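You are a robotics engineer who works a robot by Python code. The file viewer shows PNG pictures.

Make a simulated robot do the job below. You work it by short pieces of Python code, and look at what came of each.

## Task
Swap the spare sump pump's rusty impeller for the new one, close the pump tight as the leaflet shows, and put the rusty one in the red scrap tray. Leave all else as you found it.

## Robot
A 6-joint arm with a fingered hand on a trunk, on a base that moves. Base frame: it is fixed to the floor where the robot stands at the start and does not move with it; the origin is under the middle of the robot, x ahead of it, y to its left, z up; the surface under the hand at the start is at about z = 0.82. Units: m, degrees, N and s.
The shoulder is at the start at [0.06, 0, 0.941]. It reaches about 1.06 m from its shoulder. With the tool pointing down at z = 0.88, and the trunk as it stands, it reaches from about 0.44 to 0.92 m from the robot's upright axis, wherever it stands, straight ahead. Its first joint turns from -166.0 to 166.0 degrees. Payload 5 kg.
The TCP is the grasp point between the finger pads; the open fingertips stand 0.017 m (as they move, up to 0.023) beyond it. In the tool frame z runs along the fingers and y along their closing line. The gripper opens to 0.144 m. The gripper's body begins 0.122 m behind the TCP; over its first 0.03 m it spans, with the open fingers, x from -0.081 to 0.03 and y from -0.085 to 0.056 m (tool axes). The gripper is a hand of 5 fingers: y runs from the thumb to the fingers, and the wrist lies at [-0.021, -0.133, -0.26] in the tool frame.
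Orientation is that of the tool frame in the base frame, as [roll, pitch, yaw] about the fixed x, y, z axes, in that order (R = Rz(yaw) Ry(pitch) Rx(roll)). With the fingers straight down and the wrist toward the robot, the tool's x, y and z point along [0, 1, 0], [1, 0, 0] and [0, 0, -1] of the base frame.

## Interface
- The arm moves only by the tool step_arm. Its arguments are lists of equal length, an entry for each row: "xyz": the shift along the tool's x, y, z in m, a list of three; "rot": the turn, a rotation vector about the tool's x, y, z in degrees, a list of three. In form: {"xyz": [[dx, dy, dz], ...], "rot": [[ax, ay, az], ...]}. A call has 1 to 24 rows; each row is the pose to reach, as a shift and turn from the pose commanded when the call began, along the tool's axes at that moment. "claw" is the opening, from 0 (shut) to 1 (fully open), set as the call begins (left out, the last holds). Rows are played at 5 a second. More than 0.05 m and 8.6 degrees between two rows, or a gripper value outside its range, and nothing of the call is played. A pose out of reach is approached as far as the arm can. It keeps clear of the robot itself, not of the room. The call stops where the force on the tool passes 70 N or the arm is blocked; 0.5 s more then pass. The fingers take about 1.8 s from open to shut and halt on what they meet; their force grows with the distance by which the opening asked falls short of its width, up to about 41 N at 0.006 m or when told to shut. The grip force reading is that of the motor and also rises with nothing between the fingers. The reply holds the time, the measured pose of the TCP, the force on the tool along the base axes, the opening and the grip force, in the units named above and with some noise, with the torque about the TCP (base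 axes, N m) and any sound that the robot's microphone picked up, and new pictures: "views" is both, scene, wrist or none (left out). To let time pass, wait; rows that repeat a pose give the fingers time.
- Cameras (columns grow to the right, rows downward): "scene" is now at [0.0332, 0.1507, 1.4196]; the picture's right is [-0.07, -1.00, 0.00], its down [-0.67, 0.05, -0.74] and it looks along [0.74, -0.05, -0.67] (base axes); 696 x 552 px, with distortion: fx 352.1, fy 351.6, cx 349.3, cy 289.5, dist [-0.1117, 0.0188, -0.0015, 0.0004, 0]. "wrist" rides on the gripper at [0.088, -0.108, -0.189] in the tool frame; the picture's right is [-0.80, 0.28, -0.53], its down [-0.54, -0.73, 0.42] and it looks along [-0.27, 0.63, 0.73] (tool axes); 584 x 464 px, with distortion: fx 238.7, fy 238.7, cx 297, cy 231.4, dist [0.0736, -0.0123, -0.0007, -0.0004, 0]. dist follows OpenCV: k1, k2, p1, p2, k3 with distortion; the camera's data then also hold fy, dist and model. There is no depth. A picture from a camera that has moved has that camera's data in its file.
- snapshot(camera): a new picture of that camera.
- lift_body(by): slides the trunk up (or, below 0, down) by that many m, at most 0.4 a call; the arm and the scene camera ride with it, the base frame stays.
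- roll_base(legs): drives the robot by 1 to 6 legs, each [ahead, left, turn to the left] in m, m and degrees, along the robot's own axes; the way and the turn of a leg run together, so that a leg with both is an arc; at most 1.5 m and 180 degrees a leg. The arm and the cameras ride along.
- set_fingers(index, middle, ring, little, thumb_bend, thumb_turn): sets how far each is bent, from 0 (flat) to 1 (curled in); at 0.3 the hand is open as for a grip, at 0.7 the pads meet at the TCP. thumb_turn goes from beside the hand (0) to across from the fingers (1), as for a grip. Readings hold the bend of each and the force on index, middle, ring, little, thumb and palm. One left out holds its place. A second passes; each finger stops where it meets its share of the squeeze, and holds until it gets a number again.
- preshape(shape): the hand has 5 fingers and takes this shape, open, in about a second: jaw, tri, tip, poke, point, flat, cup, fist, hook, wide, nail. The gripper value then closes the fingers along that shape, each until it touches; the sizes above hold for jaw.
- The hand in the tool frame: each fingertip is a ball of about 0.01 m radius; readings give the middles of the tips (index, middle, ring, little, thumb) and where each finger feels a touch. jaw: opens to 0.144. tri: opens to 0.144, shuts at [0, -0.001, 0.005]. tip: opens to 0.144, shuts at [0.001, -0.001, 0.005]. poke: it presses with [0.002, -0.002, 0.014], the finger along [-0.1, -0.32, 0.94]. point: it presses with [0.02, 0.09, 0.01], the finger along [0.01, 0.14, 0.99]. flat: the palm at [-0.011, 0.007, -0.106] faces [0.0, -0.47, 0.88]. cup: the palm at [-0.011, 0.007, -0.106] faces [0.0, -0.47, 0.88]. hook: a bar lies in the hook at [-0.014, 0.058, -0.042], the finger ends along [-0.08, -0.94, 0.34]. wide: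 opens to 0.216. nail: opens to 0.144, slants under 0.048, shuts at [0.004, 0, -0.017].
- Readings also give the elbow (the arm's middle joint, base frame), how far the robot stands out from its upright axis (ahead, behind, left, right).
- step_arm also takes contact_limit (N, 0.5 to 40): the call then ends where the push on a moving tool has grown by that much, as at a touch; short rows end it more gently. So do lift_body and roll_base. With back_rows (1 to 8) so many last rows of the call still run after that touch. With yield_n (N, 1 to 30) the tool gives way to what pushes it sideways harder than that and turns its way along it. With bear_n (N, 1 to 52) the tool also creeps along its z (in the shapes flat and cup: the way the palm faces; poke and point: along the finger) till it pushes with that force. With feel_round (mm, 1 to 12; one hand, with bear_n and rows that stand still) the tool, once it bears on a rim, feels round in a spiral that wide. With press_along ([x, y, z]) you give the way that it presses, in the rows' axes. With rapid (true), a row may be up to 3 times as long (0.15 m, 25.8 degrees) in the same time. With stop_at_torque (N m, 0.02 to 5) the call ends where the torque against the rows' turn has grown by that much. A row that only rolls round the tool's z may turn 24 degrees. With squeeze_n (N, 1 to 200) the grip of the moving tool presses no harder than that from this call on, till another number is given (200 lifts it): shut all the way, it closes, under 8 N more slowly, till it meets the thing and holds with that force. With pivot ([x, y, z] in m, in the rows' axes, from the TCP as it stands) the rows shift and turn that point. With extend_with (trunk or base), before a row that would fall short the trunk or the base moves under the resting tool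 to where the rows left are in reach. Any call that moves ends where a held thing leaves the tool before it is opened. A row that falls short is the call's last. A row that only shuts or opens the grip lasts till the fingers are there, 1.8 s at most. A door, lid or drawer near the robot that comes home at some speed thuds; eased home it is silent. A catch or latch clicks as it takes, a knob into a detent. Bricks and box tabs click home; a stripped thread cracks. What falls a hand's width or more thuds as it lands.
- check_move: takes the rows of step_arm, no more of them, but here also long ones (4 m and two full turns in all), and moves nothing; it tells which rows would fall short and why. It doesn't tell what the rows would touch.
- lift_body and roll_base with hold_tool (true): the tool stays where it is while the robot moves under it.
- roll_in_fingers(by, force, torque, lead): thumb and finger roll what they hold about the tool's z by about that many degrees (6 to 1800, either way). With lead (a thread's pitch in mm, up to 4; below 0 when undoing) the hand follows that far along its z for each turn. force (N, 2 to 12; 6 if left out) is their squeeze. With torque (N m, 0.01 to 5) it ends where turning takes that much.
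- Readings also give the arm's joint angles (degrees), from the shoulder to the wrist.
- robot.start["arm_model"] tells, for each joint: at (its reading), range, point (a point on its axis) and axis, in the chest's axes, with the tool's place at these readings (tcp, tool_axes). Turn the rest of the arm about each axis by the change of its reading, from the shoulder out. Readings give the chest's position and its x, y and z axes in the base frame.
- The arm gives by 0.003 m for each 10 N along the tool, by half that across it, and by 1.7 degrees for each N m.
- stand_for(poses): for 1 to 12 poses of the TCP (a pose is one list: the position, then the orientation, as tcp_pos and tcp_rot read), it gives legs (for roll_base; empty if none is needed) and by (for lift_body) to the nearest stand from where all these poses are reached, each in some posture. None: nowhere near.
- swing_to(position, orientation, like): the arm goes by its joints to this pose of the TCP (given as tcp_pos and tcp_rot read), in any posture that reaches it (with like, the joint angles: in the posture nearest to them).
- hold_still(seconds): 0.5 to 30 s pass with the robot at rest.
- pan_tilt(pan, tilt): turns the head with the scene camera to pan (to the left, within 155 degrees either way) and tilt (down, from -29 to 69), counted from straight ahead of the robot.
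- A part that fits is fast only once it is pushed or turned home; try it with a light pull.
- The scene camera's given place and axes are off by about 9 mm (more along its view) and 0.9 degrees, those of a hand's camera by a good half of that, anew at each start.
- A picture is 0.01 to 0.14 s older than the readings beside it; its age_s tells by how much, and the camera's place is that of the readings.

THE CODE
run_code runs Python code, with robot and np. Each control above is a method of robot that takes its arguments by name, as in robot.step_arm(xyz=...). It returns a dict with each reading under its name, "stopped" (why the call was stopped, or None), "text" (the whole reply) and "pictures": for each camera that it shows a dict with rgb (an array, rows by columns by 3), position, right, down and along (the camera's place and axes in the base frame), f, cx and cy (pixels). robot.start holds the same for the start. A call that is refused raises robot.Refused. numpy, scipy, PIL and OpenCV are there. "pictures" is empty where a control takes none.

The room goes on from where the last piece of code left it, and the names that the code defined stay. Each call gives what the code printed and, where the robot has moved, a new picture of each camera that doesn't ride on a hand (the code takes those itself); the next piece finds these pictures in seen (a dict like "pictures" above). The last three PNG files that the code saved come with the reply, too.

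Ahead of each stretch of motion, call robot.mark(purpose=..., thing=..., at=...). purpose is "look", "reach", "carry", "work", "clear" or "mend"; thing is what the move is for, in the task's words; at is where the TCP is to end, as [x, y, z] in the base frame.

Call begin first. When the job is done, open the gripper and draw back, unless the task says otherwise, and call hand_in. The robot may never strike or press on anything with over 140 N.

Request:
begin()

```text
The code runs in /workdir/runs/start0.
t: 0.0
tcp_pos: [0.4343, 0.3187, 1.1624]
tcp_rot: [-180.0, -0.1, 90.0]
force: [0.1, -0.7, 0.5]
torque: [0.01, 0.01, 0.0]
grip_width: 0.1437
finger_force: 0.1
shape: jaw
bend: [0.3, 0.3, 0.3, 0.3, 0.3, 0.97]
finger forces: [0.0, 0.0, 0.1, 0.1, 0.0, 0.1]
fingertips: [[0.0091, 0.0813, 0.0048], [-0.0157, 0.0813, 0.0063], [-0.0386, 0.0826, 0.0004], [-0.0613, 0.0791, -0.0262], [0.0004, -0.0831, 0.0029]]
joint angles: [-50.7, -8.0, 0.0, 85.5, -56.5, 93.9, 22.2]
elbow: [0.0537, -0.0077, 1.2963]
trunk travel left (down, up): [-0.35, 0.24]
robot x, y, heading: [0.0013, -0.0003, 0.0]
stands out: [0.543, 0.319, 0.423, 0.319]
chest position: [0.0011, 0.0019, 0.9402]
chest axes: [[1.0, 0.0, -0.0003], [0.0, 1.0, -0.0011], [0.0003, 0.0011, 1.0]]
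head pan, tilt: [-4.1, 42.1]
at 0 s; pictures: scene
```

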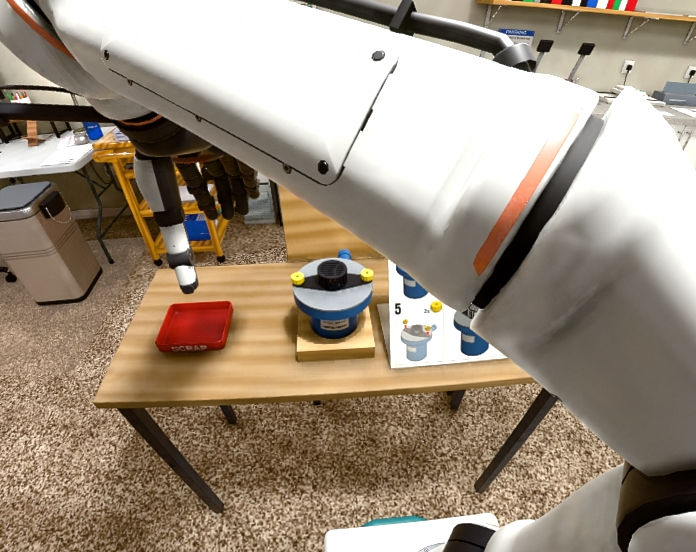

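```python
from PIL import Image
import cv2, os
print(robot.start.keys())
print(robot.start['arm_model'])
def save(p,name,scale=1,box=None):
    im=Image.fromarray(p['rgb'])
    if box: im=im.crop(box)
    if scale!=1: im=im.resize((int(im.width*scale),int(im.height*scale)),Image.LANCZOS)
    im.save(name)
s=robot.snapshot(camera='scene'); w=robot.snapshot(camera='wrist')
print(s.keys())
for r in (s,w):
    for k,p in r['pictures'].items():
        print(k,{a:b for a,b in p.items() if a!='rgb'})
S0=s['pictures']['scene'];W0=w['pictures']['wrist']
save(S0,'a.png',4,(260,220,540,400)); save(W0,'b.png',2)
```

```text
dict_keys(['stopped', 'text', 't', 'tcp_pos', 'tcp_rot', 'force', 'torque', 'grip_width', 'finger_force', 'shape', 'bend', 'finger forces', 'fingertips', 'joint angles', 'elbow', 'trunk travel left (down, up)', 'robot x, y, heading', 'stands out', 'chest position', 'chest axes', 'head pan, tilt', 'pictures', 'arm_model'])
{'at': [-50.72, -8.01, 0.0, 85.46, -56.52, 93.94, 22.25], 'range': [[-164.0, 164.0], [-84.0, 118.0], [0.0, 0.0], [2.0, 147.0], [-164.0, 164.0], [-164.0, 164.0], [-172.0, 172.0]], 'point': [[0.0598, -0.0008, -0.1714], [0.0597, -0.001, 0.0003], [0.0504, -0.0126, 0.1053], [0.053, -0.0095, 0.356], [0.1287, 0.083, 0.4228], [0.3011, 0.2937, 0.4837], [0.3432, 0.2938, 0.4278]], 'axis': [[0.0003, 0.0011, -1.0], [-0.7741, 0.6331, 0.0005], [0.0, 0.0, 0.0], [-0.7741, 0.6331, 0.0005], [0.6179, 0.7553, 0.2182], [0.0389, 0.8024, -0.5955], [0.6017, 0.0014, -0.7987]], 'slides': [False, False, False, False, False, False, False], 'tcp': [0.4344, 0.3155, 0.2235], 'tool_axes': [[-0.0003, 1.0, 0.0016], [1.0, 0.0003, -0.0002], [-0.0002, 0.0016, -1.0]]}
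dict_keys(['stopped', 'text', 'taken', 'pictures'])
scene {'position': array([0.0332, 0.1507, 1.4196]), 'right': array([-0.0713, -0.9975,  0.0011]), 'down': array([-0.6688,  0.047 , -0.742 ]), 'along': array([ 0.74  , -0.0536, -0.6704]), 'f': 352.1, 'cx': 349.3, 'cy': 289.5, 'fy': 351.6, 'dist': array([-0.1117,  0.0188, -0.0015,  0.0004,  0.    ]), 'model': 'radial', 'age_s': 0.048}
wrist {'position': array([0.3281, 0.4068, 1.3523]), 'right': array([ 0.2855, -0.7957,  0.5343]), 'down': array([-0.7263, -0.5433, -0.4209]), 'along': array([ 0.6252, -0.268 , -0.7331]), 'f': 238.7, 'cx': 297.0, 'cy': 231.4, 'fy': 238.7, 'dist': array([ 0.0736, -0.0123, -0.0007, -0.0004,  0.    ]), 'model': 'radial', 'age_s': 0.03}
at 0 s; pictures: a.png, b.png
```

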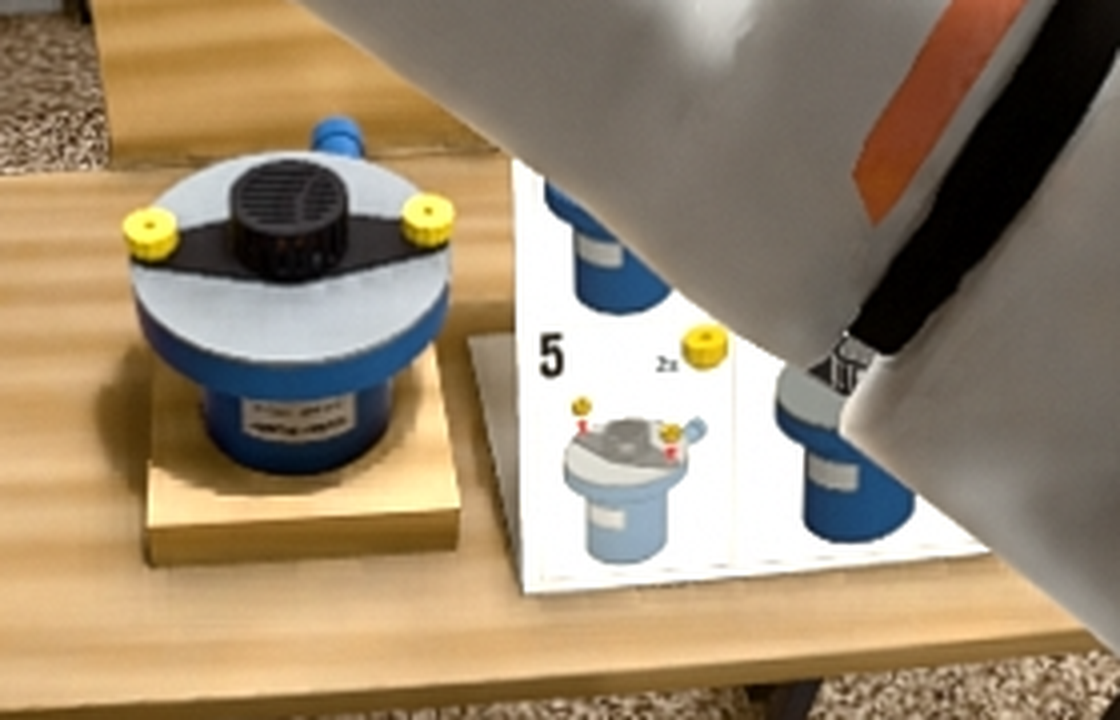

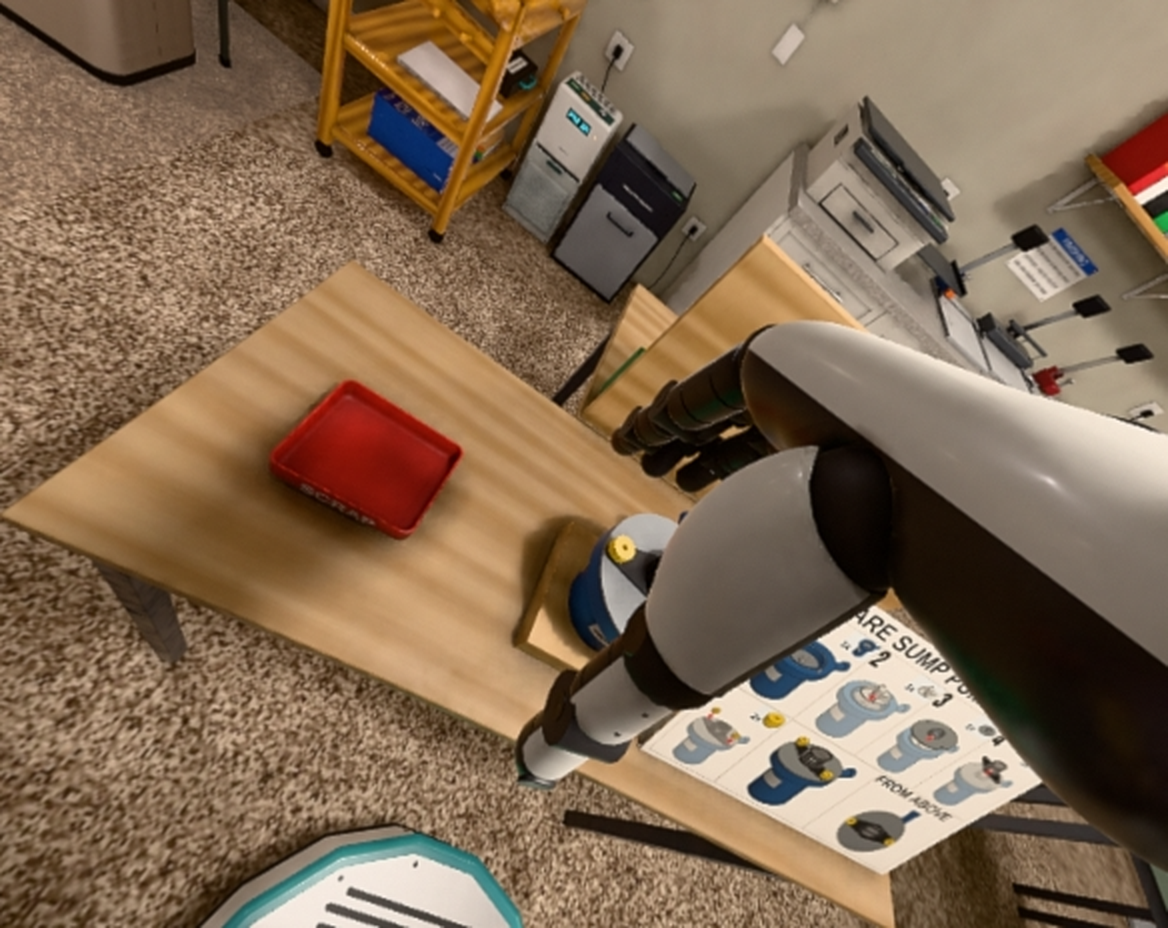

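```python
def K(p): return np.array([[p['f'],0,p['cx']],[0,p['fy'],p['cy']],[0,0,1.]])
def Rm(p): return np.array([p['right'],p['down'],p['along']])
def ray(p,u,v):
    n=cv2.undistortPointsIter(np.array([[[u,v]]],float),K(p),np.array(p['dist']),None,None,(3,100,1e-10))[0,0]
    d=Rm(p).T@np.array([n[0],n[1],1]); return np.array(p['position']),d/np.linalg.norm(d)
def onz(p,u,v,z):
    o,d=ray(p,u,v); return o+d*(z-o[2])/d[2]
def proj(p,X):
    X=np.atleast_2d(np.array(X,float)); c=(X-p['position'])@Rm(p).T
    return cv2.projectPoints(c,np.zeros(3),np.zeros(3),K(p),np.array(p['dist']))[0][:,0]
def tri(obs):
    A=np.zeros((3,3));b=np.zeros(3)
    for p,u,v in obs:
        o,d=ray(p,u,v);M=np.eye(3)-np.outer(d,d);A+=M;b+=M@o
    X=np.linalg.solve(A,b)
    return X,[np.round(proj(p,X)[0]-[u,v],1) for p,u,v in obs]
np.set_printoptions(precision=4,suppress=True)
print('nutL',tri([(S0,297.3,276.3),(W0,310.5,273.5)]))
print('table corner near left',tri([(S0,94,403),(W0,1,257)]))
print('table corner far left',tri([(S0,157,269),(W0,177,131)]))
print('leaflet bl',tri([(S0,391,368),(W0,321,374)]))
print('tray',tri([(S0,171,304.5),(W0,173,190)]),tri([(S0,233,301),(W0,230,226)]))
print(onz(S0,367,272.5,0.96),onz(S0,297.3,276.3,0.96))
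# warp wrist
def virt(p,target,f,size=(1100,900),up=(0,0,1)):
    o=np.array(p['position']);a=np.array(target)-o;a/=np.linalg.norm(a)
    r=np.cross(a,up);r/=np.linalg.norm(r);d=np.cross(a,r)
    uu,vv=np.meshgrid(np.arange(size[0]),np.arange(size[1]))
    X=o+a+((uu-size[0]/2)/f)[...,None]*r+((vv-size[1]/2)/f)[...,None]*d
    q=proj(p,X.reshape(-1,3)).reshape(size[1],size[0],2).astype(np.float32)
    return cv2.remap(p['rgb'],q[...,0],q[...,1],cv2.INTER_LANCZOS4)
Image.fromarray(virt(W0,onz(W0,425,365,0.9),2000)).save('a.png')
```

```text
nutL (array([0.572 , 0.2128, 0.9774]), [array([ 0.8, -1.7]), array([-1.7,  0.8])])
table corner near left (array([0.4162, 0.6508, 0.7889]), [array([ 2.1, -0.9]), array([-4.7,  0.1])])
table corner far left (array([0.8214, 0.6303, 0.825 ]), [array([ 1.9, -2.2]), array([-3.4,  0.6])])
leaflet bl (array([0.4553, 0.0308, 0.8198]), [array([ 1.4, -2.5]), array([-2.2,  1.2])])
tray (array([0.6563, 0.5362, 0.8375]), [array([ 1.6, -1.5]), array([-2.5,  0.4])]) (array([0.6611, 0.3878, 0.8326]), [array([ 0.4, -0.6]), array([-0.7,  0.2])])
[0.5901 0.0739 0.96  ] [0.588  0.2167 0.96  ]
at 0 s; pictures: a.png
```

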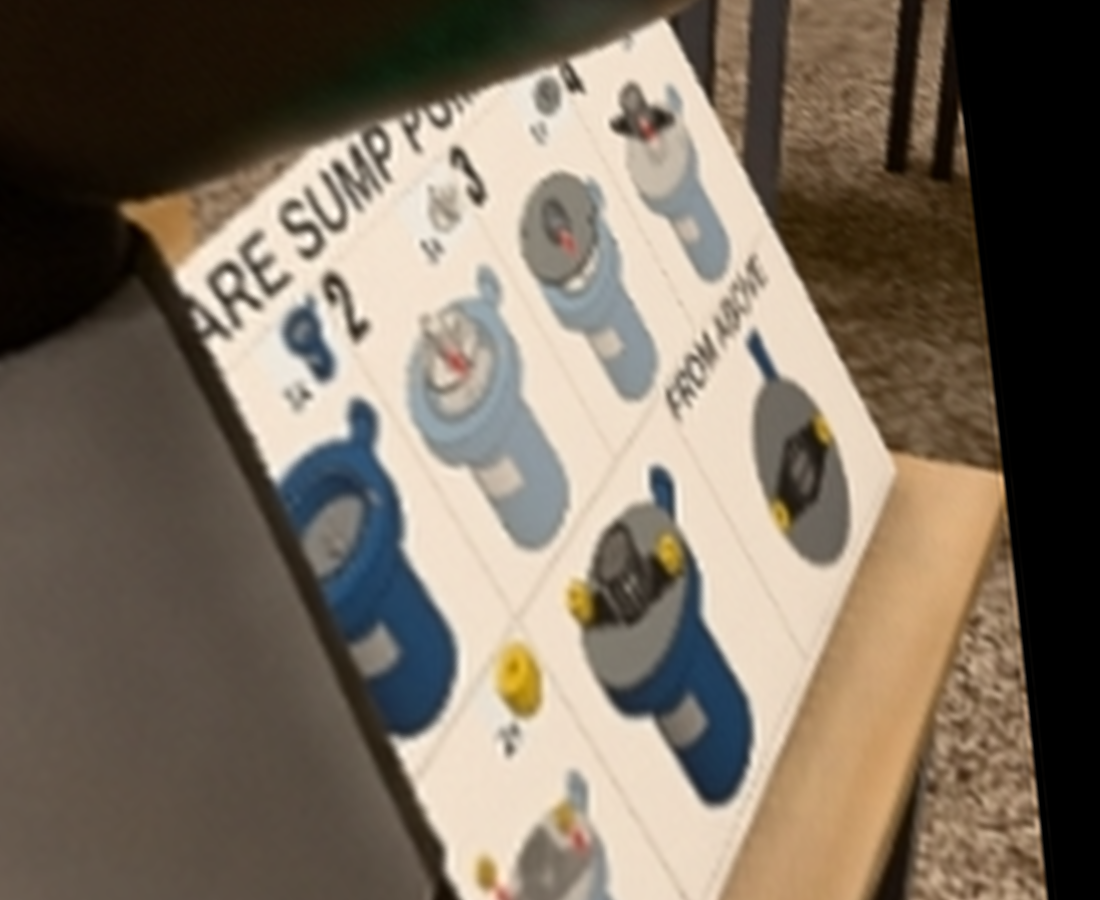

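```python
save(W0,'a.png',6,(260,100,460,260))
save(S0,'b.png',4,(180,120,440,300))
print(onz(W0,319,143,0.82),onz(W0,292,205,0.82),onz(W0,302,198,0.82),onz(W0,321,175,0.82),onz(S0,287,262,0.82))
print(tri([(S0,287,262),(W0,292.5,206)]))
print(onz(W0,445,463,0.82),onz(W0,447,437,0.82),onz(W0,436,436,0.82))
```

```text
[1.2491 0.2646 0.82  ] [0.8617 0.2608 0.82  ] [0.9162 0.2392 0.82  ] [1.0839 0.2052 0.82  ] [0.8216 0.2681 0.82  ]
(array([0.8444, 0.2652, 0.8178]), [array([ 1.6, -4.3]), array([-3.6,  2.2])])
[ 0.4143 -0.4027  0.82  ] [ 0.4713 -0.4225  0.82  ] [ 0.4601 -0.3758  0.82  ]
at 0 s; pictures: a.png, b.png
```

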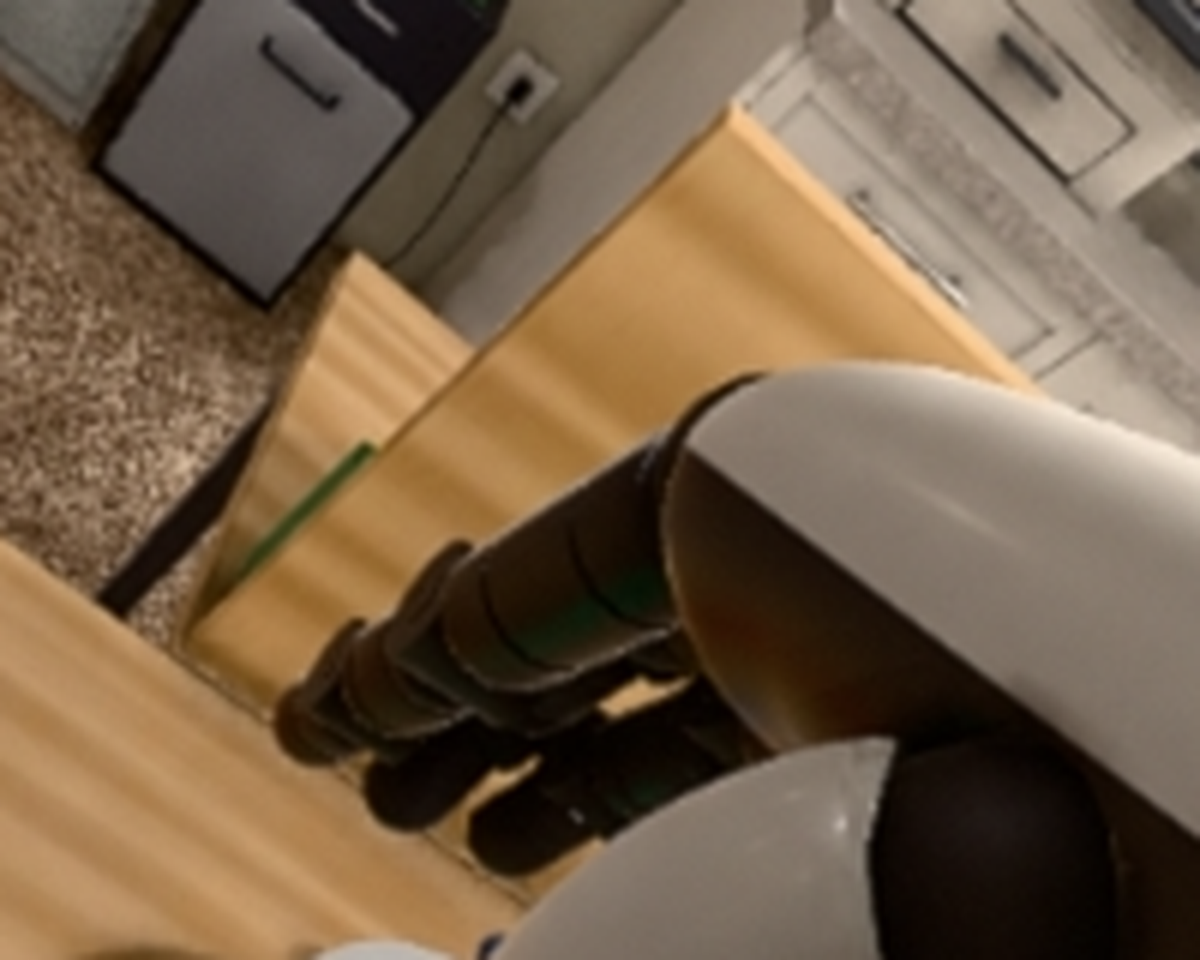

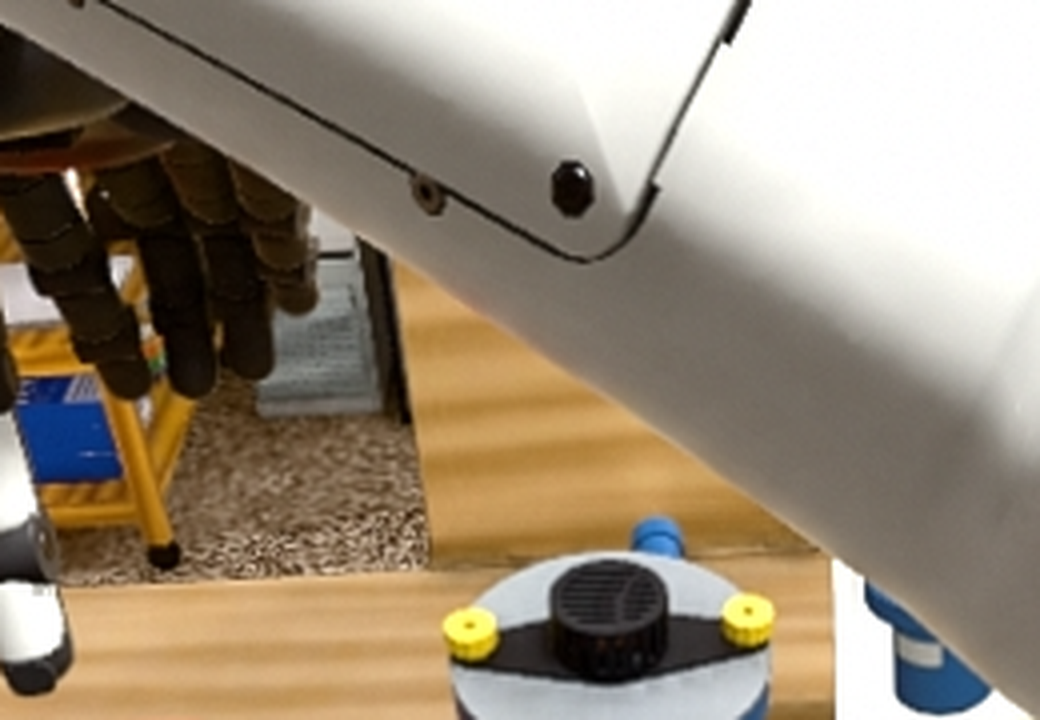

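```python
from scipy.spatial.transform import Rotation as Rot
from scipy.optimize import least_squares
AM=robot.start['arm_model']
q0=np.array(AM['at']);PT=np.array(AM['point']);AX=np.array(AM['axis']);RG=np.array(AM['range'])
def fk(q,chest=None,cax=None):
    R=np.eye(3);t=np.zeros(3);pts=[]
    for i in range(7):
        pts.append(R@PT[i]+t)
        if np.linalg.norm(AX[i])<.5: continue
        r=Rot.from_rotvec(AX[i]/np.linalg.norm(AX[i])*np.radians(q[i]-q0[i])).as_matrix()
        t=t+R@(PT[i]-r@PT[i]);R=R@r
    P=R@np.array(AM['tcp'])+t;Rt=R@np.array(AM['tool_axes']).T
    chest=np.array(robot.start['chest position']) if chest is None else np.array(chest)
    C=np.eye(3) if cax is None else np.array(cax).T
    return C@P+chest,C@Rt,np.array(pts)@C.T+chest
def RT(rpy): return Rot.from_euler('xyz',rpy,degrees=True).as_matrix()
def ik(P,R,qi,chest=None,cax=None):
    idx=[0,1,3,4,5,6]
    def f(x):
        q=np.zeros(7);q[idx]=x;p,r,_=fk(q,chest,cax)
        return np.r_[p-P,0.2*Rot.from_matrix(r@R.T).as_rotvec()]
    s=least_squares(f,np.array(qi,float)[idx]);q=np.zeros(7);q[idx]=s.x
    return q,np.linalg.norm(s.fun)
def Rdown(yaw): return RT([180,0,yaw])
def ikpath(P0,y0,P1,y1,q,chest=None,cax=None,n=10):
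    for a in np.linspace(0,1,n+1)[1:]:
        q,e=ik(np.array(P0)*(1-a)+np.array(P1)*a,Rdown(y0*(1-a)+y1*a),q,chest,cax)
    return q,e
print(fk(q0))
ims=[]
for P,yaw,dz in [([0.57,0.21,1.06],90,0),([0.57,0.21,1.06],90,0.2),([0.57,0.21,1.06],135,0.0),([0.57,0.21,1.06],135,0.2)]:
    ch=np.array(robot.start['chest position'])+[0,0,dz]
    q,e=ikpath([0.4343,0.3187,1.1624+dz],90,P,yaw,q0,ch)
    p,r,pts=fk(q,ch);print(P,yaw,dz,q.round(0),round(e,4),pts[3:].round(2).tolist())
    cam=dict(S0);cam['position']=S0['position']+[0,0,dz]
    im=np.full((552,696,3),255,np.uint8)
    for poly,c in [([[.42,.64,.82],[.83,.64,.82],[.83,-.42,.82],[.42,-.42,.82]],(200,150,90)),([[.455,.03,.82],[.58,.03,1.08],[.58,-.38,1.08],[.455,-.38,.82]],(200,200,200))]:
        cv2.fillPoly(im,[proj(cam,poly).astype(np.int32)],c)
    cv2.circle(im,tuple(proj(cam,[.575,.14,.96])[0].astype(int)),38,(0,0,255),-1)
    ch_=[pts[1],pts[3],pts[5],pts[6],p-r[:,2]*.12]
    for a,b in zip(ch_[:-1],ch_[1:]):
        for t in np.linspace(0,1,30):
            X=a*(1-t)+b*t;d=(X-cam['position'])@cam['along']
            if d>0.05 and np.linalg.norm(X-cam['position'])/d<2.2: cv2.circle(im,tuple(proj(cam,X)[0].astype(int)),int(352*.048/d),(60,60,60),1)
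    ims.append(im)
Image.fromarray(np.vstack([np.hstack(ims[:2]),np.hstack(ims[2:])])).save('a.png')
os.remove('b.png')
```

```text
(array([0.4355, 0.3174, 1.1637]), array([[-0.0003,  1.    , -0.0002],
       [ 1.    ,  0.0003,  0.0016],
       [ 0.0016, -0.0002, -1.    ]]), array([[ 0.0609,  0.0011,  0.7688],
       [ 0.0608,  0.0009,  0.9405],
       [ 0.0515, -0.0107,  1.0455],
       [ 0.0541, -0.0076,  1.2962],
       [ 0.1298,  0.0849,  1.363 ],
       [ 0.3022,  0.2956,  1.4239],
       [ 0.3443,  0.2957,  1.368 ]]))
[0.57, 0.21, 1.06] 90 0 [-27.  -5.   0.  97. -37.  65.  15.] 0.0 [[0.07, 0.0, 1.3], [0.19, 0.06, 1.33], [0.44, 0.19, 1.32], [0.48, 0.19, 1.26]]
[0.57, 0.21, 1.06] 90 0.2 [-27.   1.   0. 119. -42.  35.  42.] 0.0 [[0.1, 0.02, 1.49], [0.22, 0.08, 1.46], [0.44, 0.19, 1.32], [0.48, 0.19, 1.26]]
[0.57, 0.21, 1.06] 135 0.0 [-13.  -1.   0.  93.   4.  67. -57.] 0.0 [[0.09, 0.01, 1.3], [0.22, 0.04, 1.33], [0.49, 0.1, 1.32], [0.52, 0.13, 1.26]]
[0.57, 0.21, 1.06] 135 0.2 [-13.   4.   0. 115.  26.  38. -68.] 0.0 [[0.13, 0.02, 1.49], [0.26, 0.05, 1.46], [0.49, 0.1, 1.32], [0.52, 0.13, 1.26]]
at 0 s; pictures: a.png
```

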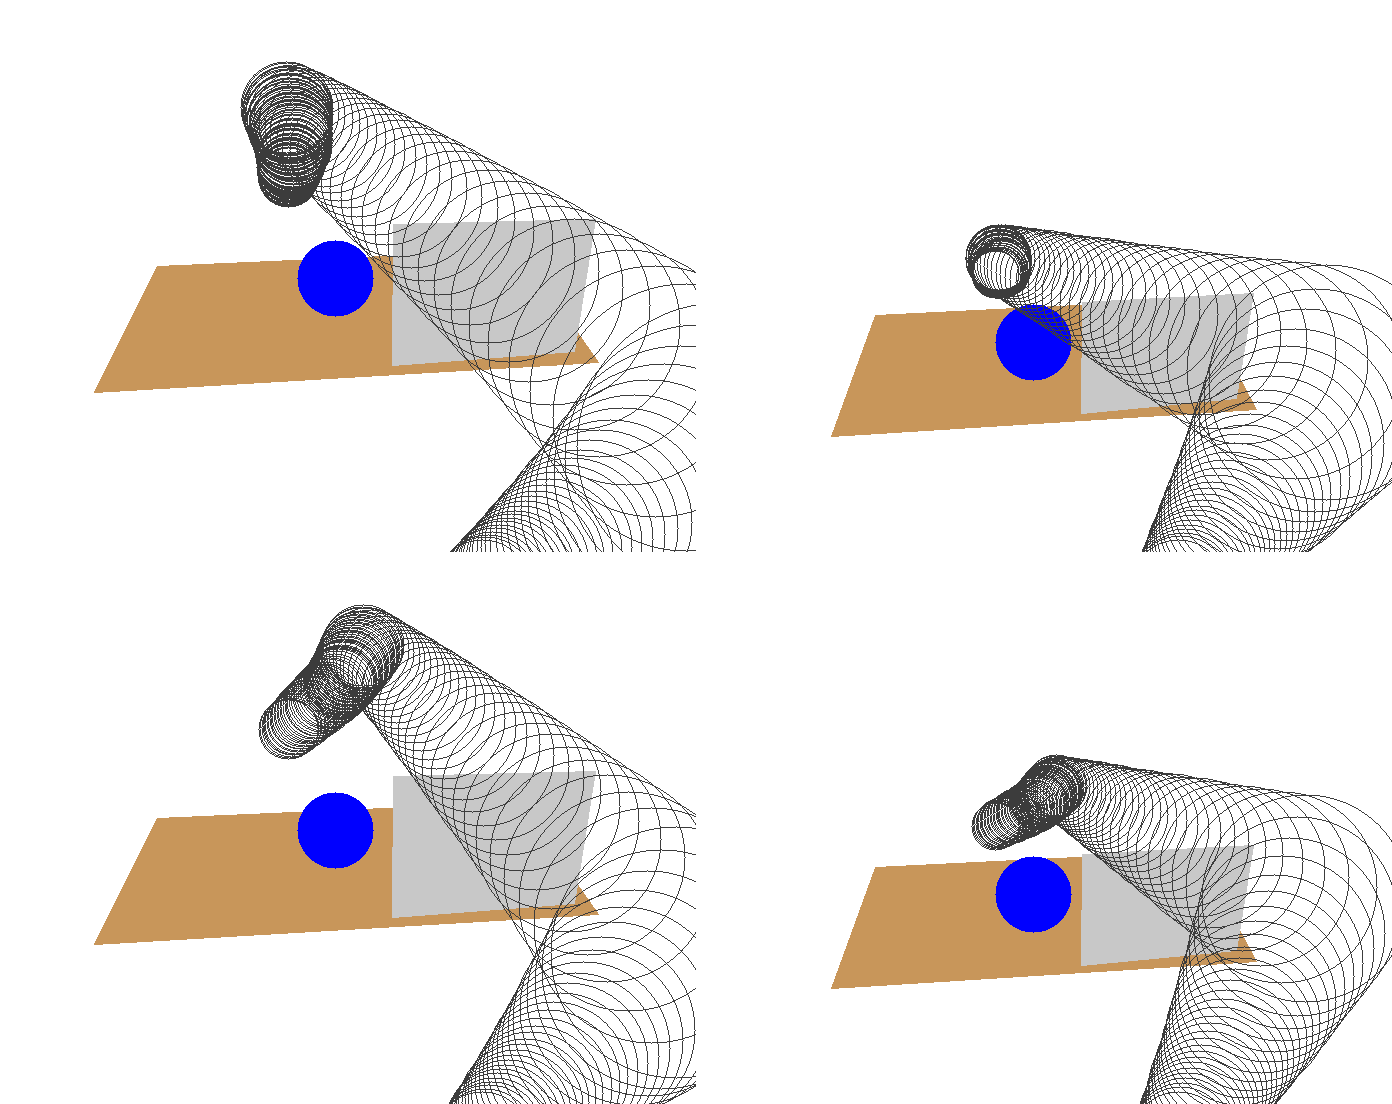

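```python
from scipy.spatial.transform import Slerp
from scipy.interpolate import PchipInterpolator
ST={'r':robot.start}
LOG=[];PICS={'S0':S0,'W0':W0}
S0['state']=W0['state']={k:v for k,v in robot.start.items() if k not in('pictures','arm_model')}
def upd(r):
    if 'tcp_pos' in r: ST['r']=r;LOG.append({k:v for k,v in r.items() if k!='pictures'})
    return r
def pose(): r=ST['r'];return np.array(r['tcp_pos']),RT(r['tcp_rot'])
def brief(r=None,extra=()):
    r=r or ST['r']
    print({k:r.get(k) for k in ('t','stopped','tcp_pos','tcp_rot','force','torque','grip_width','finger_force','finger forces')+tuple(extra)})
def tips(r=None):
    r=r or ST['r'];return np.array(r['fingertips'])@RT(r['tcp_rot']).T+r['tcp_pos']
def rows_for(wps,step=0.04,rstep=7.5,ease=True,nmin=1):
    P0,R0=pose();Ps=[P0];Rs=[R0]
    for w in wps:
        Ps.append(np.array(w[0],float));x=w[1] if len(w)>1 else None
        Rs.append(Rs[-1] if x is None else (Rdown(x) if np.isscalar(x) else np.array(x)))
    Ps=np.array(Ps);rr=Rot.from_matrix(Rs)
    c=[max(np.linalg.norm(Ps[i+1]-Ps[i])/step,np.degrees((rr[i].inv()*rr[i+1]).magnitude())/rstep,1e-3) for i in range(len(Ps)-1)]
    s=np.r_[0,np.cumsum(c)]
    fp=PchipInterpolator(s,Ps) if len(Ps)>2 else (lambda t:Ps[0]+np.outer(t/s[-1],Ps[1]-Ps[0]))
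    sl=Slerp(s,rr)
    n=max(nmin,int(np.ceil(s[-1]+(1 if ease and s[-1]>1 else 0))))
    while True:
        w=np.ones(n)
        if ease and n>2: w[0]=w[-1]=.5
        t=np.minimum(np.cumsum(w)/w.sum()*s[-1],s[-1])
        P=fp(t);R=sl(t)
        dP=np.linalg.norm(np.diff(np.vstack([P0,P]),axis=0),axis=1).max()
        Ra=Rot.concatenate([rr[0],R]);dR=np.degrees((Ra[:-1].inv()*Ra[1:]).magnitude()).max()
        if dP<0.0495 and dR<8.5: break
        n+=1
    xyz=((P-P0)@R0);rot=np.degrees((rr[0].inv()*R).as_rotvec())
    return xyz.tolist(),np.atleast_2d(rot).tolist()
def move(wps,step=0.04,rstep=7.5,ease=True,nmin=1,hold=0,quiet=False,**kw):
    xyz,rot=rows_for(wps,step,rstep,ease,nmin)
    xyz+= [xyz[-1]]*hold;rot+=[rot[-1]]*hold
    assert len(xyz)<=24,len(xyz)
    kw.setdefault('views','none')
    r=upd(robot.step_arm(xyz=xyz,rot=rot,**kw))
    if not quiet: brief(r)
    return r
def chk(wps,**k):
    xyz,rot=rows_for(wps,**k);print(len(xyz),robot.check_move(xyz=xyz,rot=rot)['text'])
def snap(name,cam):
    p=robot.snapshot(camera=cam)['pictures'][cam];p['state']={k:v for k,v in ST['r'].items() if k not in('pictures','arm_model')};PICS[name]=p;return p
robot.mark(purpose='reach',thing='left thumb nut of the pump',at=[0.52,0.22,1.09])
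r=upd(robot.preshape(shape='tip'));print(r['text'])
r=move([([0.52,0.22,1.09],90)],claw=0.4);print(r['text'])
W1=snap('W1','wrist');S1=snap('S1','scene')
save(W1,'a.png',2)
```

```text
t: 0.9
tcp_pos: [0.4345, 0.319, 1.1629]
tcp_rot: [-180.0, 0.0, 90.0]
force: [0.0, -0.5, -0.4]
torque: [-0.01, 0.0, -0.03]
grip_width: 0.1401
finger_force: 0.0
shape: tip
bend: [0.32, 0.9, 0.94, 0.93, 0.31, 0.97]
finger forces: [0.0, 0.0, 0.0, 0.0, 0.1, 0.0]
fingertips: [[-0.0011, 0.0758, 0.0061], [-0.0124, -0.0054, -0.0607], [-0.0364, -0.0103, -0.0754], [-0.0518, -0.0128, -0.0798], [0.0004, -0.0831, 0.0029]]
joint angles: [-50.8, -7.9, 0.0, 85.2, -56.7, 94.2, 22.2]
elbow: [0.0515, -0.0093, 1.2955]
trunk travel left (down, up): [-0.35, 0.24]
robot x, y, heading: [0.0013, -0.0003, 0.0]
stands out: [0.525, 0.319, 0.424, 0.319]
chest position: [0.001, 0.0019, 0.9402]
chest axes: [[1.0, 0.0, -0.0002], [0.0, 1.0, -0.0011], [0.0002, 0.0011, 1.0]]
head pan, tilt: [-4.1, 42.1]
{'t': 2.9, 'stopped': None, 'tcp_pos': [0.5215, 0.2166, 1.09], 'tcp_rot': [-179.9, 0.0, 90.0], 'force': [0.3, -0.1, 0.2], 'torque': [-0.02, 0.0, 0.0], 'grip_width': 0.0572, 'finger_force': 0.0, 'finger forces': [0.0, 0.0, 0.1, 0.1, 0.1, 0.1]}
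t: 2.9
tcp_pos: [0.5215, 0.2166, 1.09]
tcp_rot: [-179.9, 0.0, 90.0]
force: [0.3, -0.1, 0.2]
torque: [-0.02, 0.0, 0.0]
grip_width: 0.0572
finger_force: 0.0
shape: tip
bend: [0.53, 0.93, 0.95, 0.96, 0.54, 1.0]
finger forces: [0.0, 0.0, 0.1, 0.1, 0.1, 0.1]
fingertips: [[-0.0005, 0.039, 0.0066], [-0.0139, -0.0059, -0.0664], [-0.0355, -0.0099, -0.0777], [-0.0515, -0.0111, -0.0879], [-0.0015, -0.0396, 0.004]]
joint angles: [-30.7, -10.7, 0.0, 98.4, -40.5, 71.8, 15.8]
elbow: [0.0383, -0.0134, 1.2977]
joints allow a turn about the tool's z of: [90.0, -130.0]
trunk travel left (down, up): [-0.35, 0.24]
robot x, y, heading: [0.0013, -0.0003, 0.0]
stands out: [0.594, 0.319, 0.322, 0.319]
chest position: [0.0012, 0.0017, 0.9402]
chest axes: [[1.0, -0.0001, -0.0004], [0.0001, 1.0, -0.0008], [0.0004, 0.0008, 1.0]]
head pan, tilt: [-4.1, 42.1]
at 3 s; pictures: scene, a.png
```

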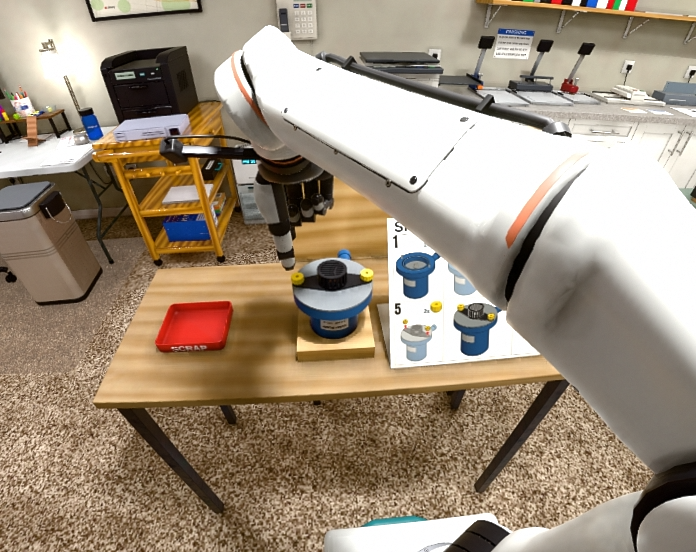

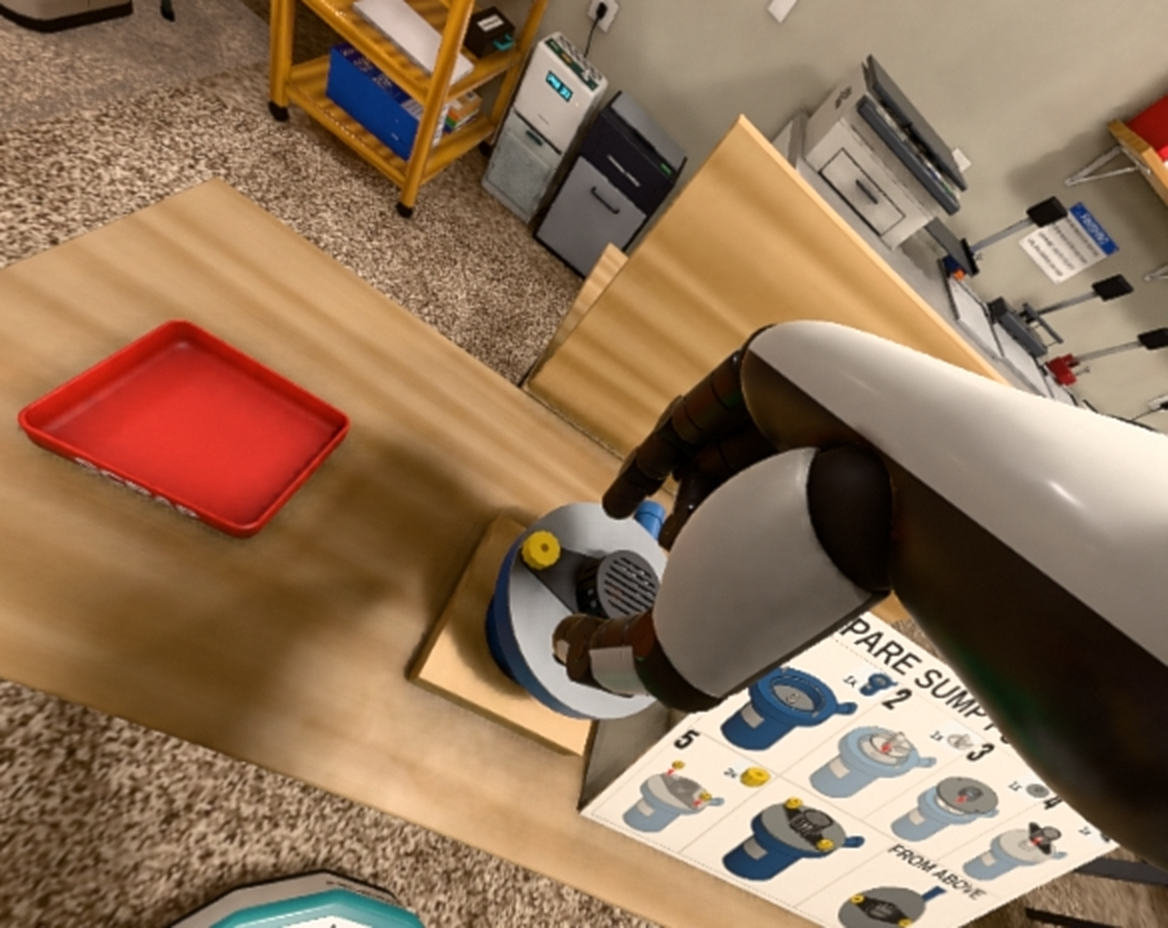

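```python
def avg(name,cam,n=6):
    ps=[robot.snapshot(camera=cam)['pictures'][cam] for i in range(n)]
    p=ps[0];p['rgb']=np.mean([q['rgb'] for q in ps],0).round().astype(np.uint8)
    p['state']={k:v for k,v in ST['r'].items() if k not in('pictures','arm_model')};PICS[name]=p;return p
W1=avg('W1','wrist');S1=avg('S1','scene')
print(W1['position'],ST['r']['tcp_pos'])
def zoom(p,name,box,scale,marks=None,grid=10):
    im=Image.fromarray(p['rgb']).crop(box);im=im.resize((im.width*scale,im.height*scale),Image.BICUBIC)
    a=np.array(im)
    if grid:
        for u in range((box[0]//grid+1)*grid,box[2],grid):
            x=int((u-box[0]+.5)*scale);cv2.line(a,(x,0),(x,8),(0,255,0),1);cv2.putText(a,str(u),(x-12,20),0,.4,(0,255,0),1)
        for v in range((box[1]//grid+1)*grid,box[3],grid):
            y=int((v-box[1]+.5)*scale);cv2.line(a,(0,y),(8,y),(0,255,0),1);cv2.putText(a,str(v),(10,y+4),0,.4,(0,255,0),1)
    if marks is not None:
        for u,v in np.array(marks).reshape(-1,2):
            cv2.circle(a,(int((u-box[0]+.5)*scale),int((v-box[1]+.5)*scale)),2,(255,0,255),-1)
    if name: Image.fromarray(a).save(name)
    return a
zoom(W1,'a.png',(230,230,350,370),8)
zoom(S1,'b.png',(280,210,510,375),6)
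print(tri([(S1,391,368),(W1,291,407),(W0,321,374)]))
Image.fromarray(virt(W1,onz(W1,425,390,0.9),1300,size=(1200,1000))).save('c.png')
```

```text
[0.4145 0.3048 1.2791] [0.5215, 0.2166, 1.09]
(array([0.4573, 0.0284, 0.8189]), [array([ 2.2, -3.1]), array([-2.2,  0.9]), array([-1.5,  0.6])])
at 3 s; pictures: a.png, b.png, c.png
```

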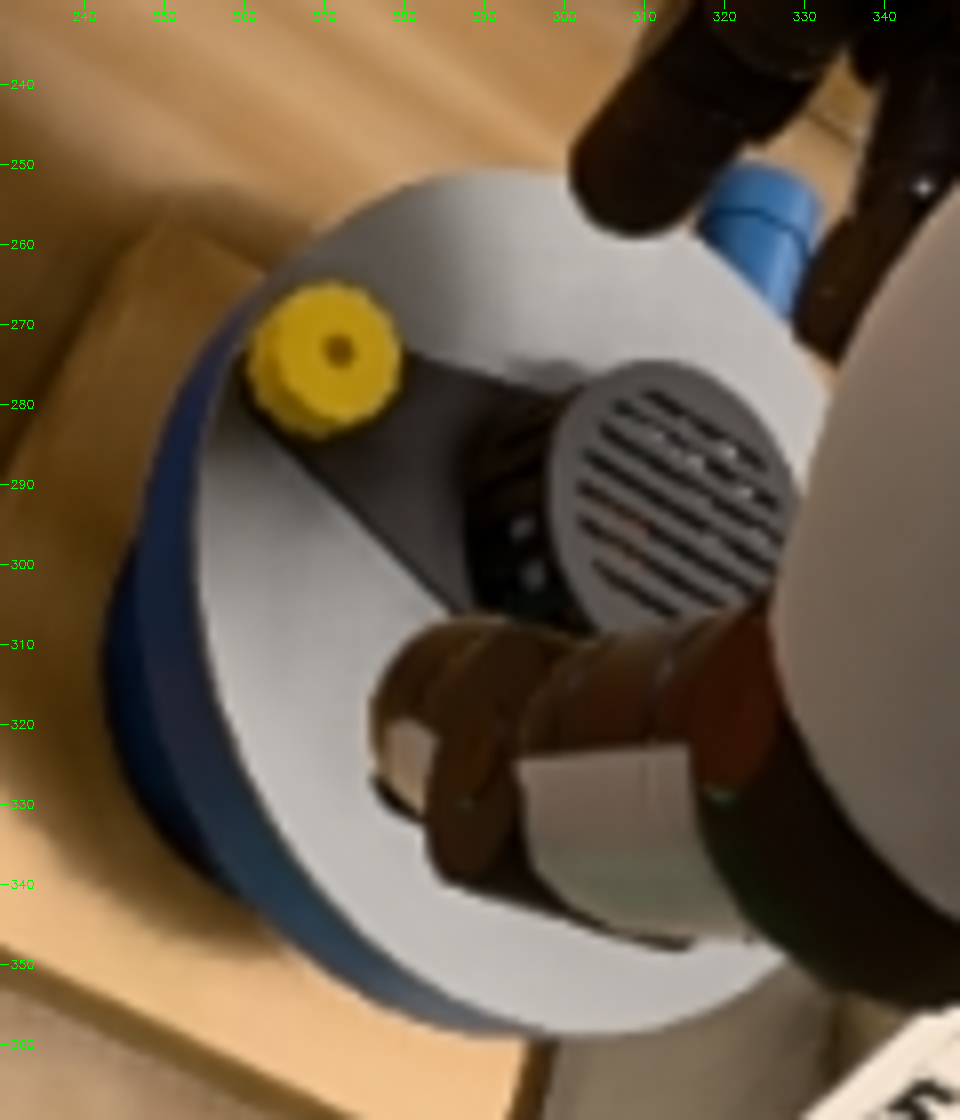

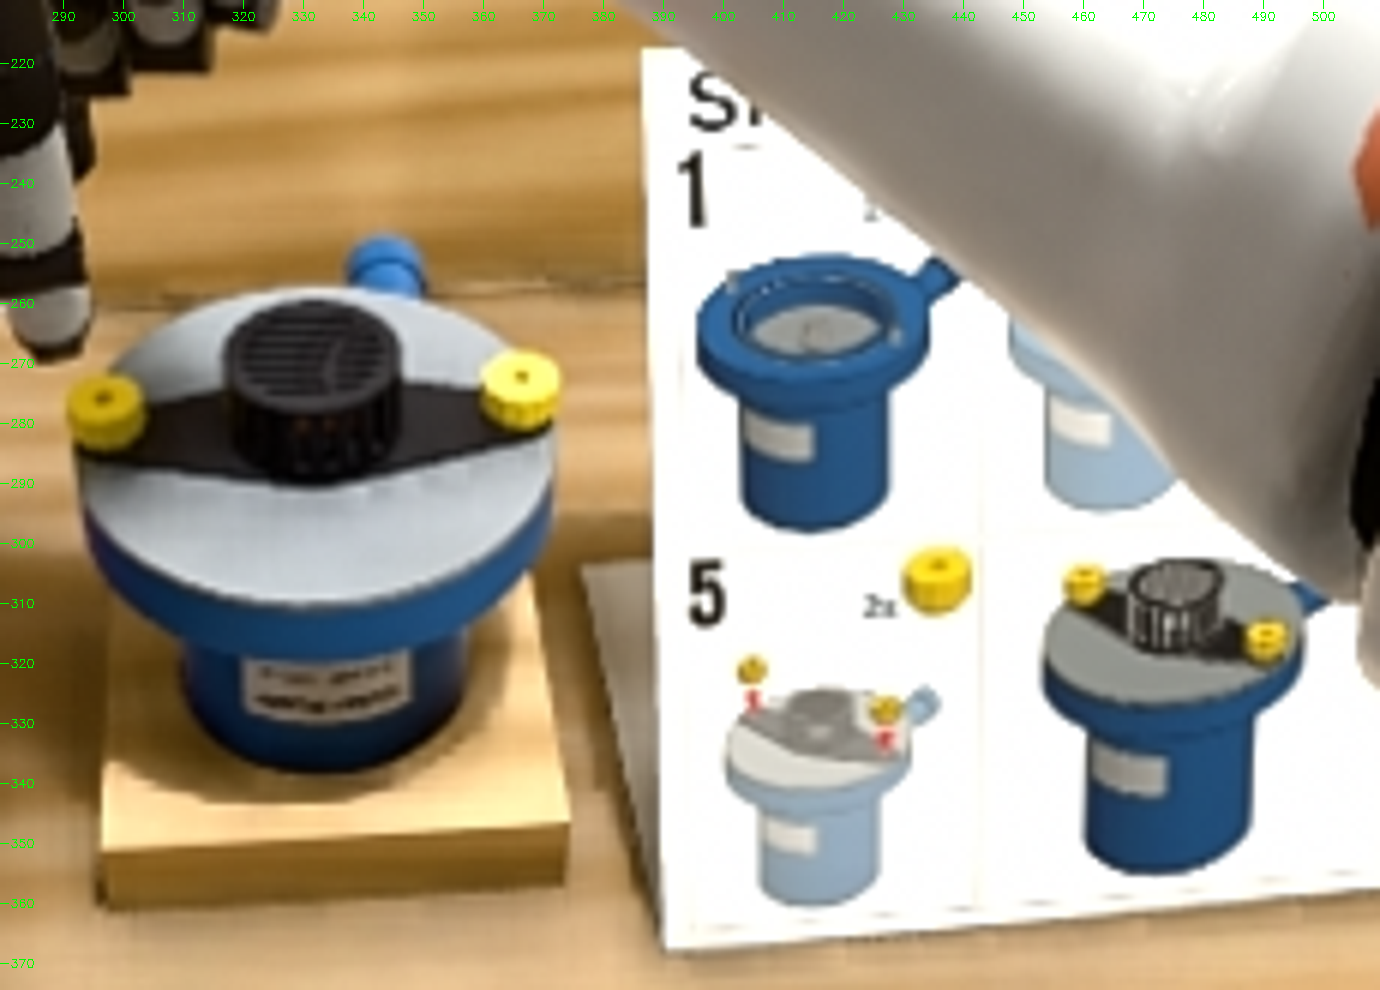

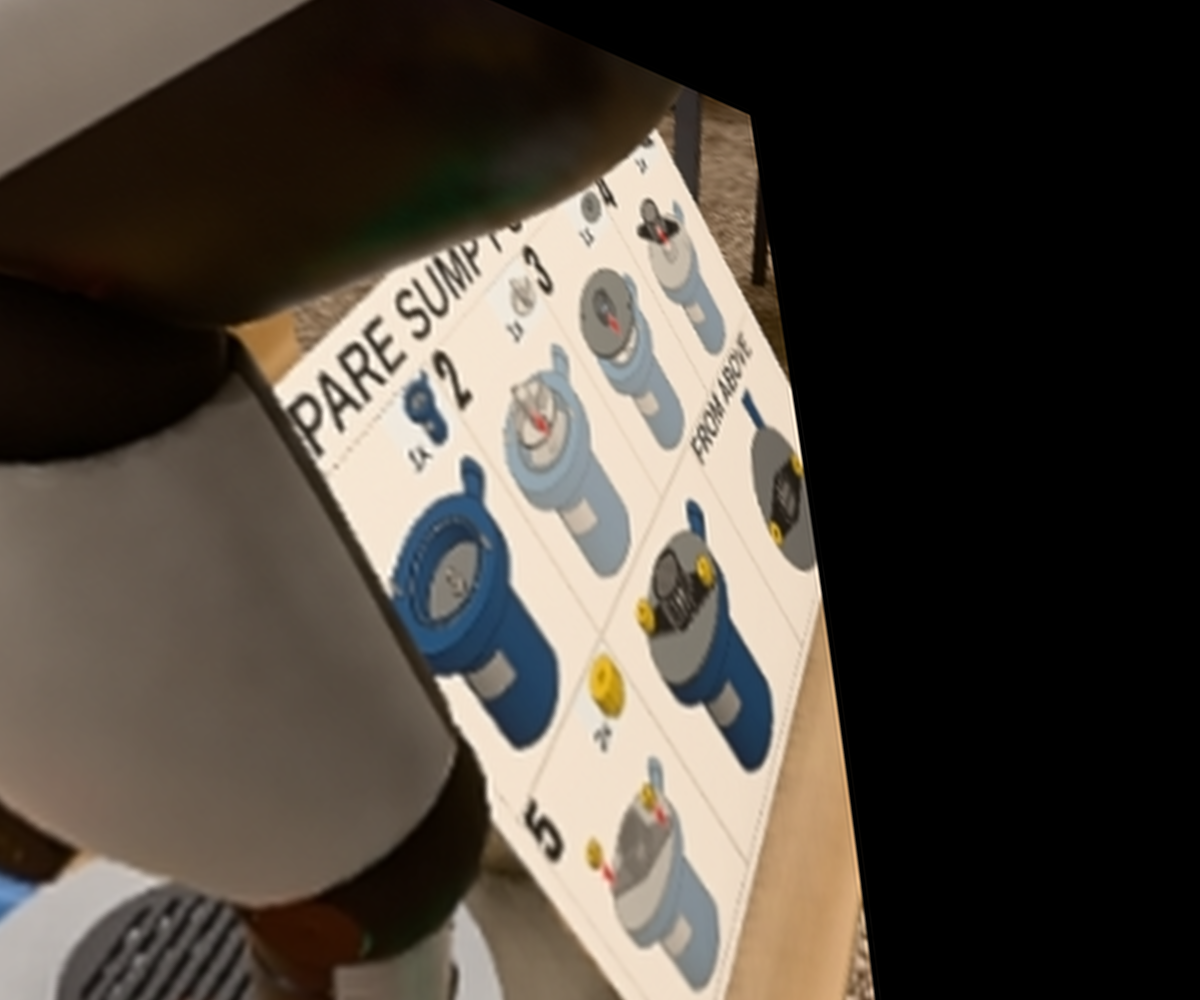

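```python
def sheet(items,name,half=14,scale=9,cols=5):
    tiles=[]
    for lab,pn,u,v in items:
        p=PICS[pn];u0,v0=int(round(u)),int(round(v))
        a=zoom(p,None,(u0-half,v0-half,u0+half,v0+half),scale,[(u,v)],grid=5)
        cv2.putText(a,f'{lab} {pn}',(60,a.shape[0]-8),0,.5,(0,255,255),1);tiles.append(a)
    while len(tiles)%cols: tiles.append(np.zeros_like(tiles[0]))
    Image.fromarray(np.vstack([np.hstack(tiles[i:i+cols]) for i in range(0,len(tiles),cols)])).save(name)
OBS=[('nutL','S1',296.7,275.8),('nutL','W1',271.8,273.3),('nutL','W0',310.8,273),
('blkNL','S1',296.3,351.2),('blkNL','W1',206,338),('blkNL','W0',258,319),
('blkNR','S1',374.3,346.3),('blkNR','W1',292,377),
('leafBL','S1',390.3,367.6),('leafBL','W1',290.5,406),('leafBL','W0',321,374),
('tabFL','S1',157,269),('tabFL','W1',108,89),('tabFL','W0',177,131),
('partTL','W1',370,57),('partTL','W0',381.5,118),
('wheel','S1',220.5,258.5),('wheel','W1',202,104.5),('wheel','W0',218,118),
('wheel2','S1',158,262),('wheel2','W1',139,56),('wheel2','W0',161.5,74.5),
('sign','S1',498,29),('sign','W1',540,101),('sign','W0',531,114)]
sheet(OBS,'a.png')
for f in ('b.png','c.png'): os.remove(f)
print(proj(W1,tips()[[0,4]]),proj(S1,tips()[[0,4]]),proj(S0,tips(robot.start)),proj(W0,tips(robot.start)))
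```

```text
[[303.5618 254.3633]
 [281.9702 325.8734]] [[290.1188 232.3509]
 [287.7852 258.0847]] [[210.3278 210.6324]
 [226.6474 210.6759]
 [240.9868 206.0757]
 [252.6611 190.2992]
 [185.6909 279.3073]] [[307.502  221.7826]
 [322.8571 233.7128]
 [340.4935 241.1072]
 [370.3826 244.9285]
 [260.5183 384.5716]]
at 3 s; pictures: a.png
```

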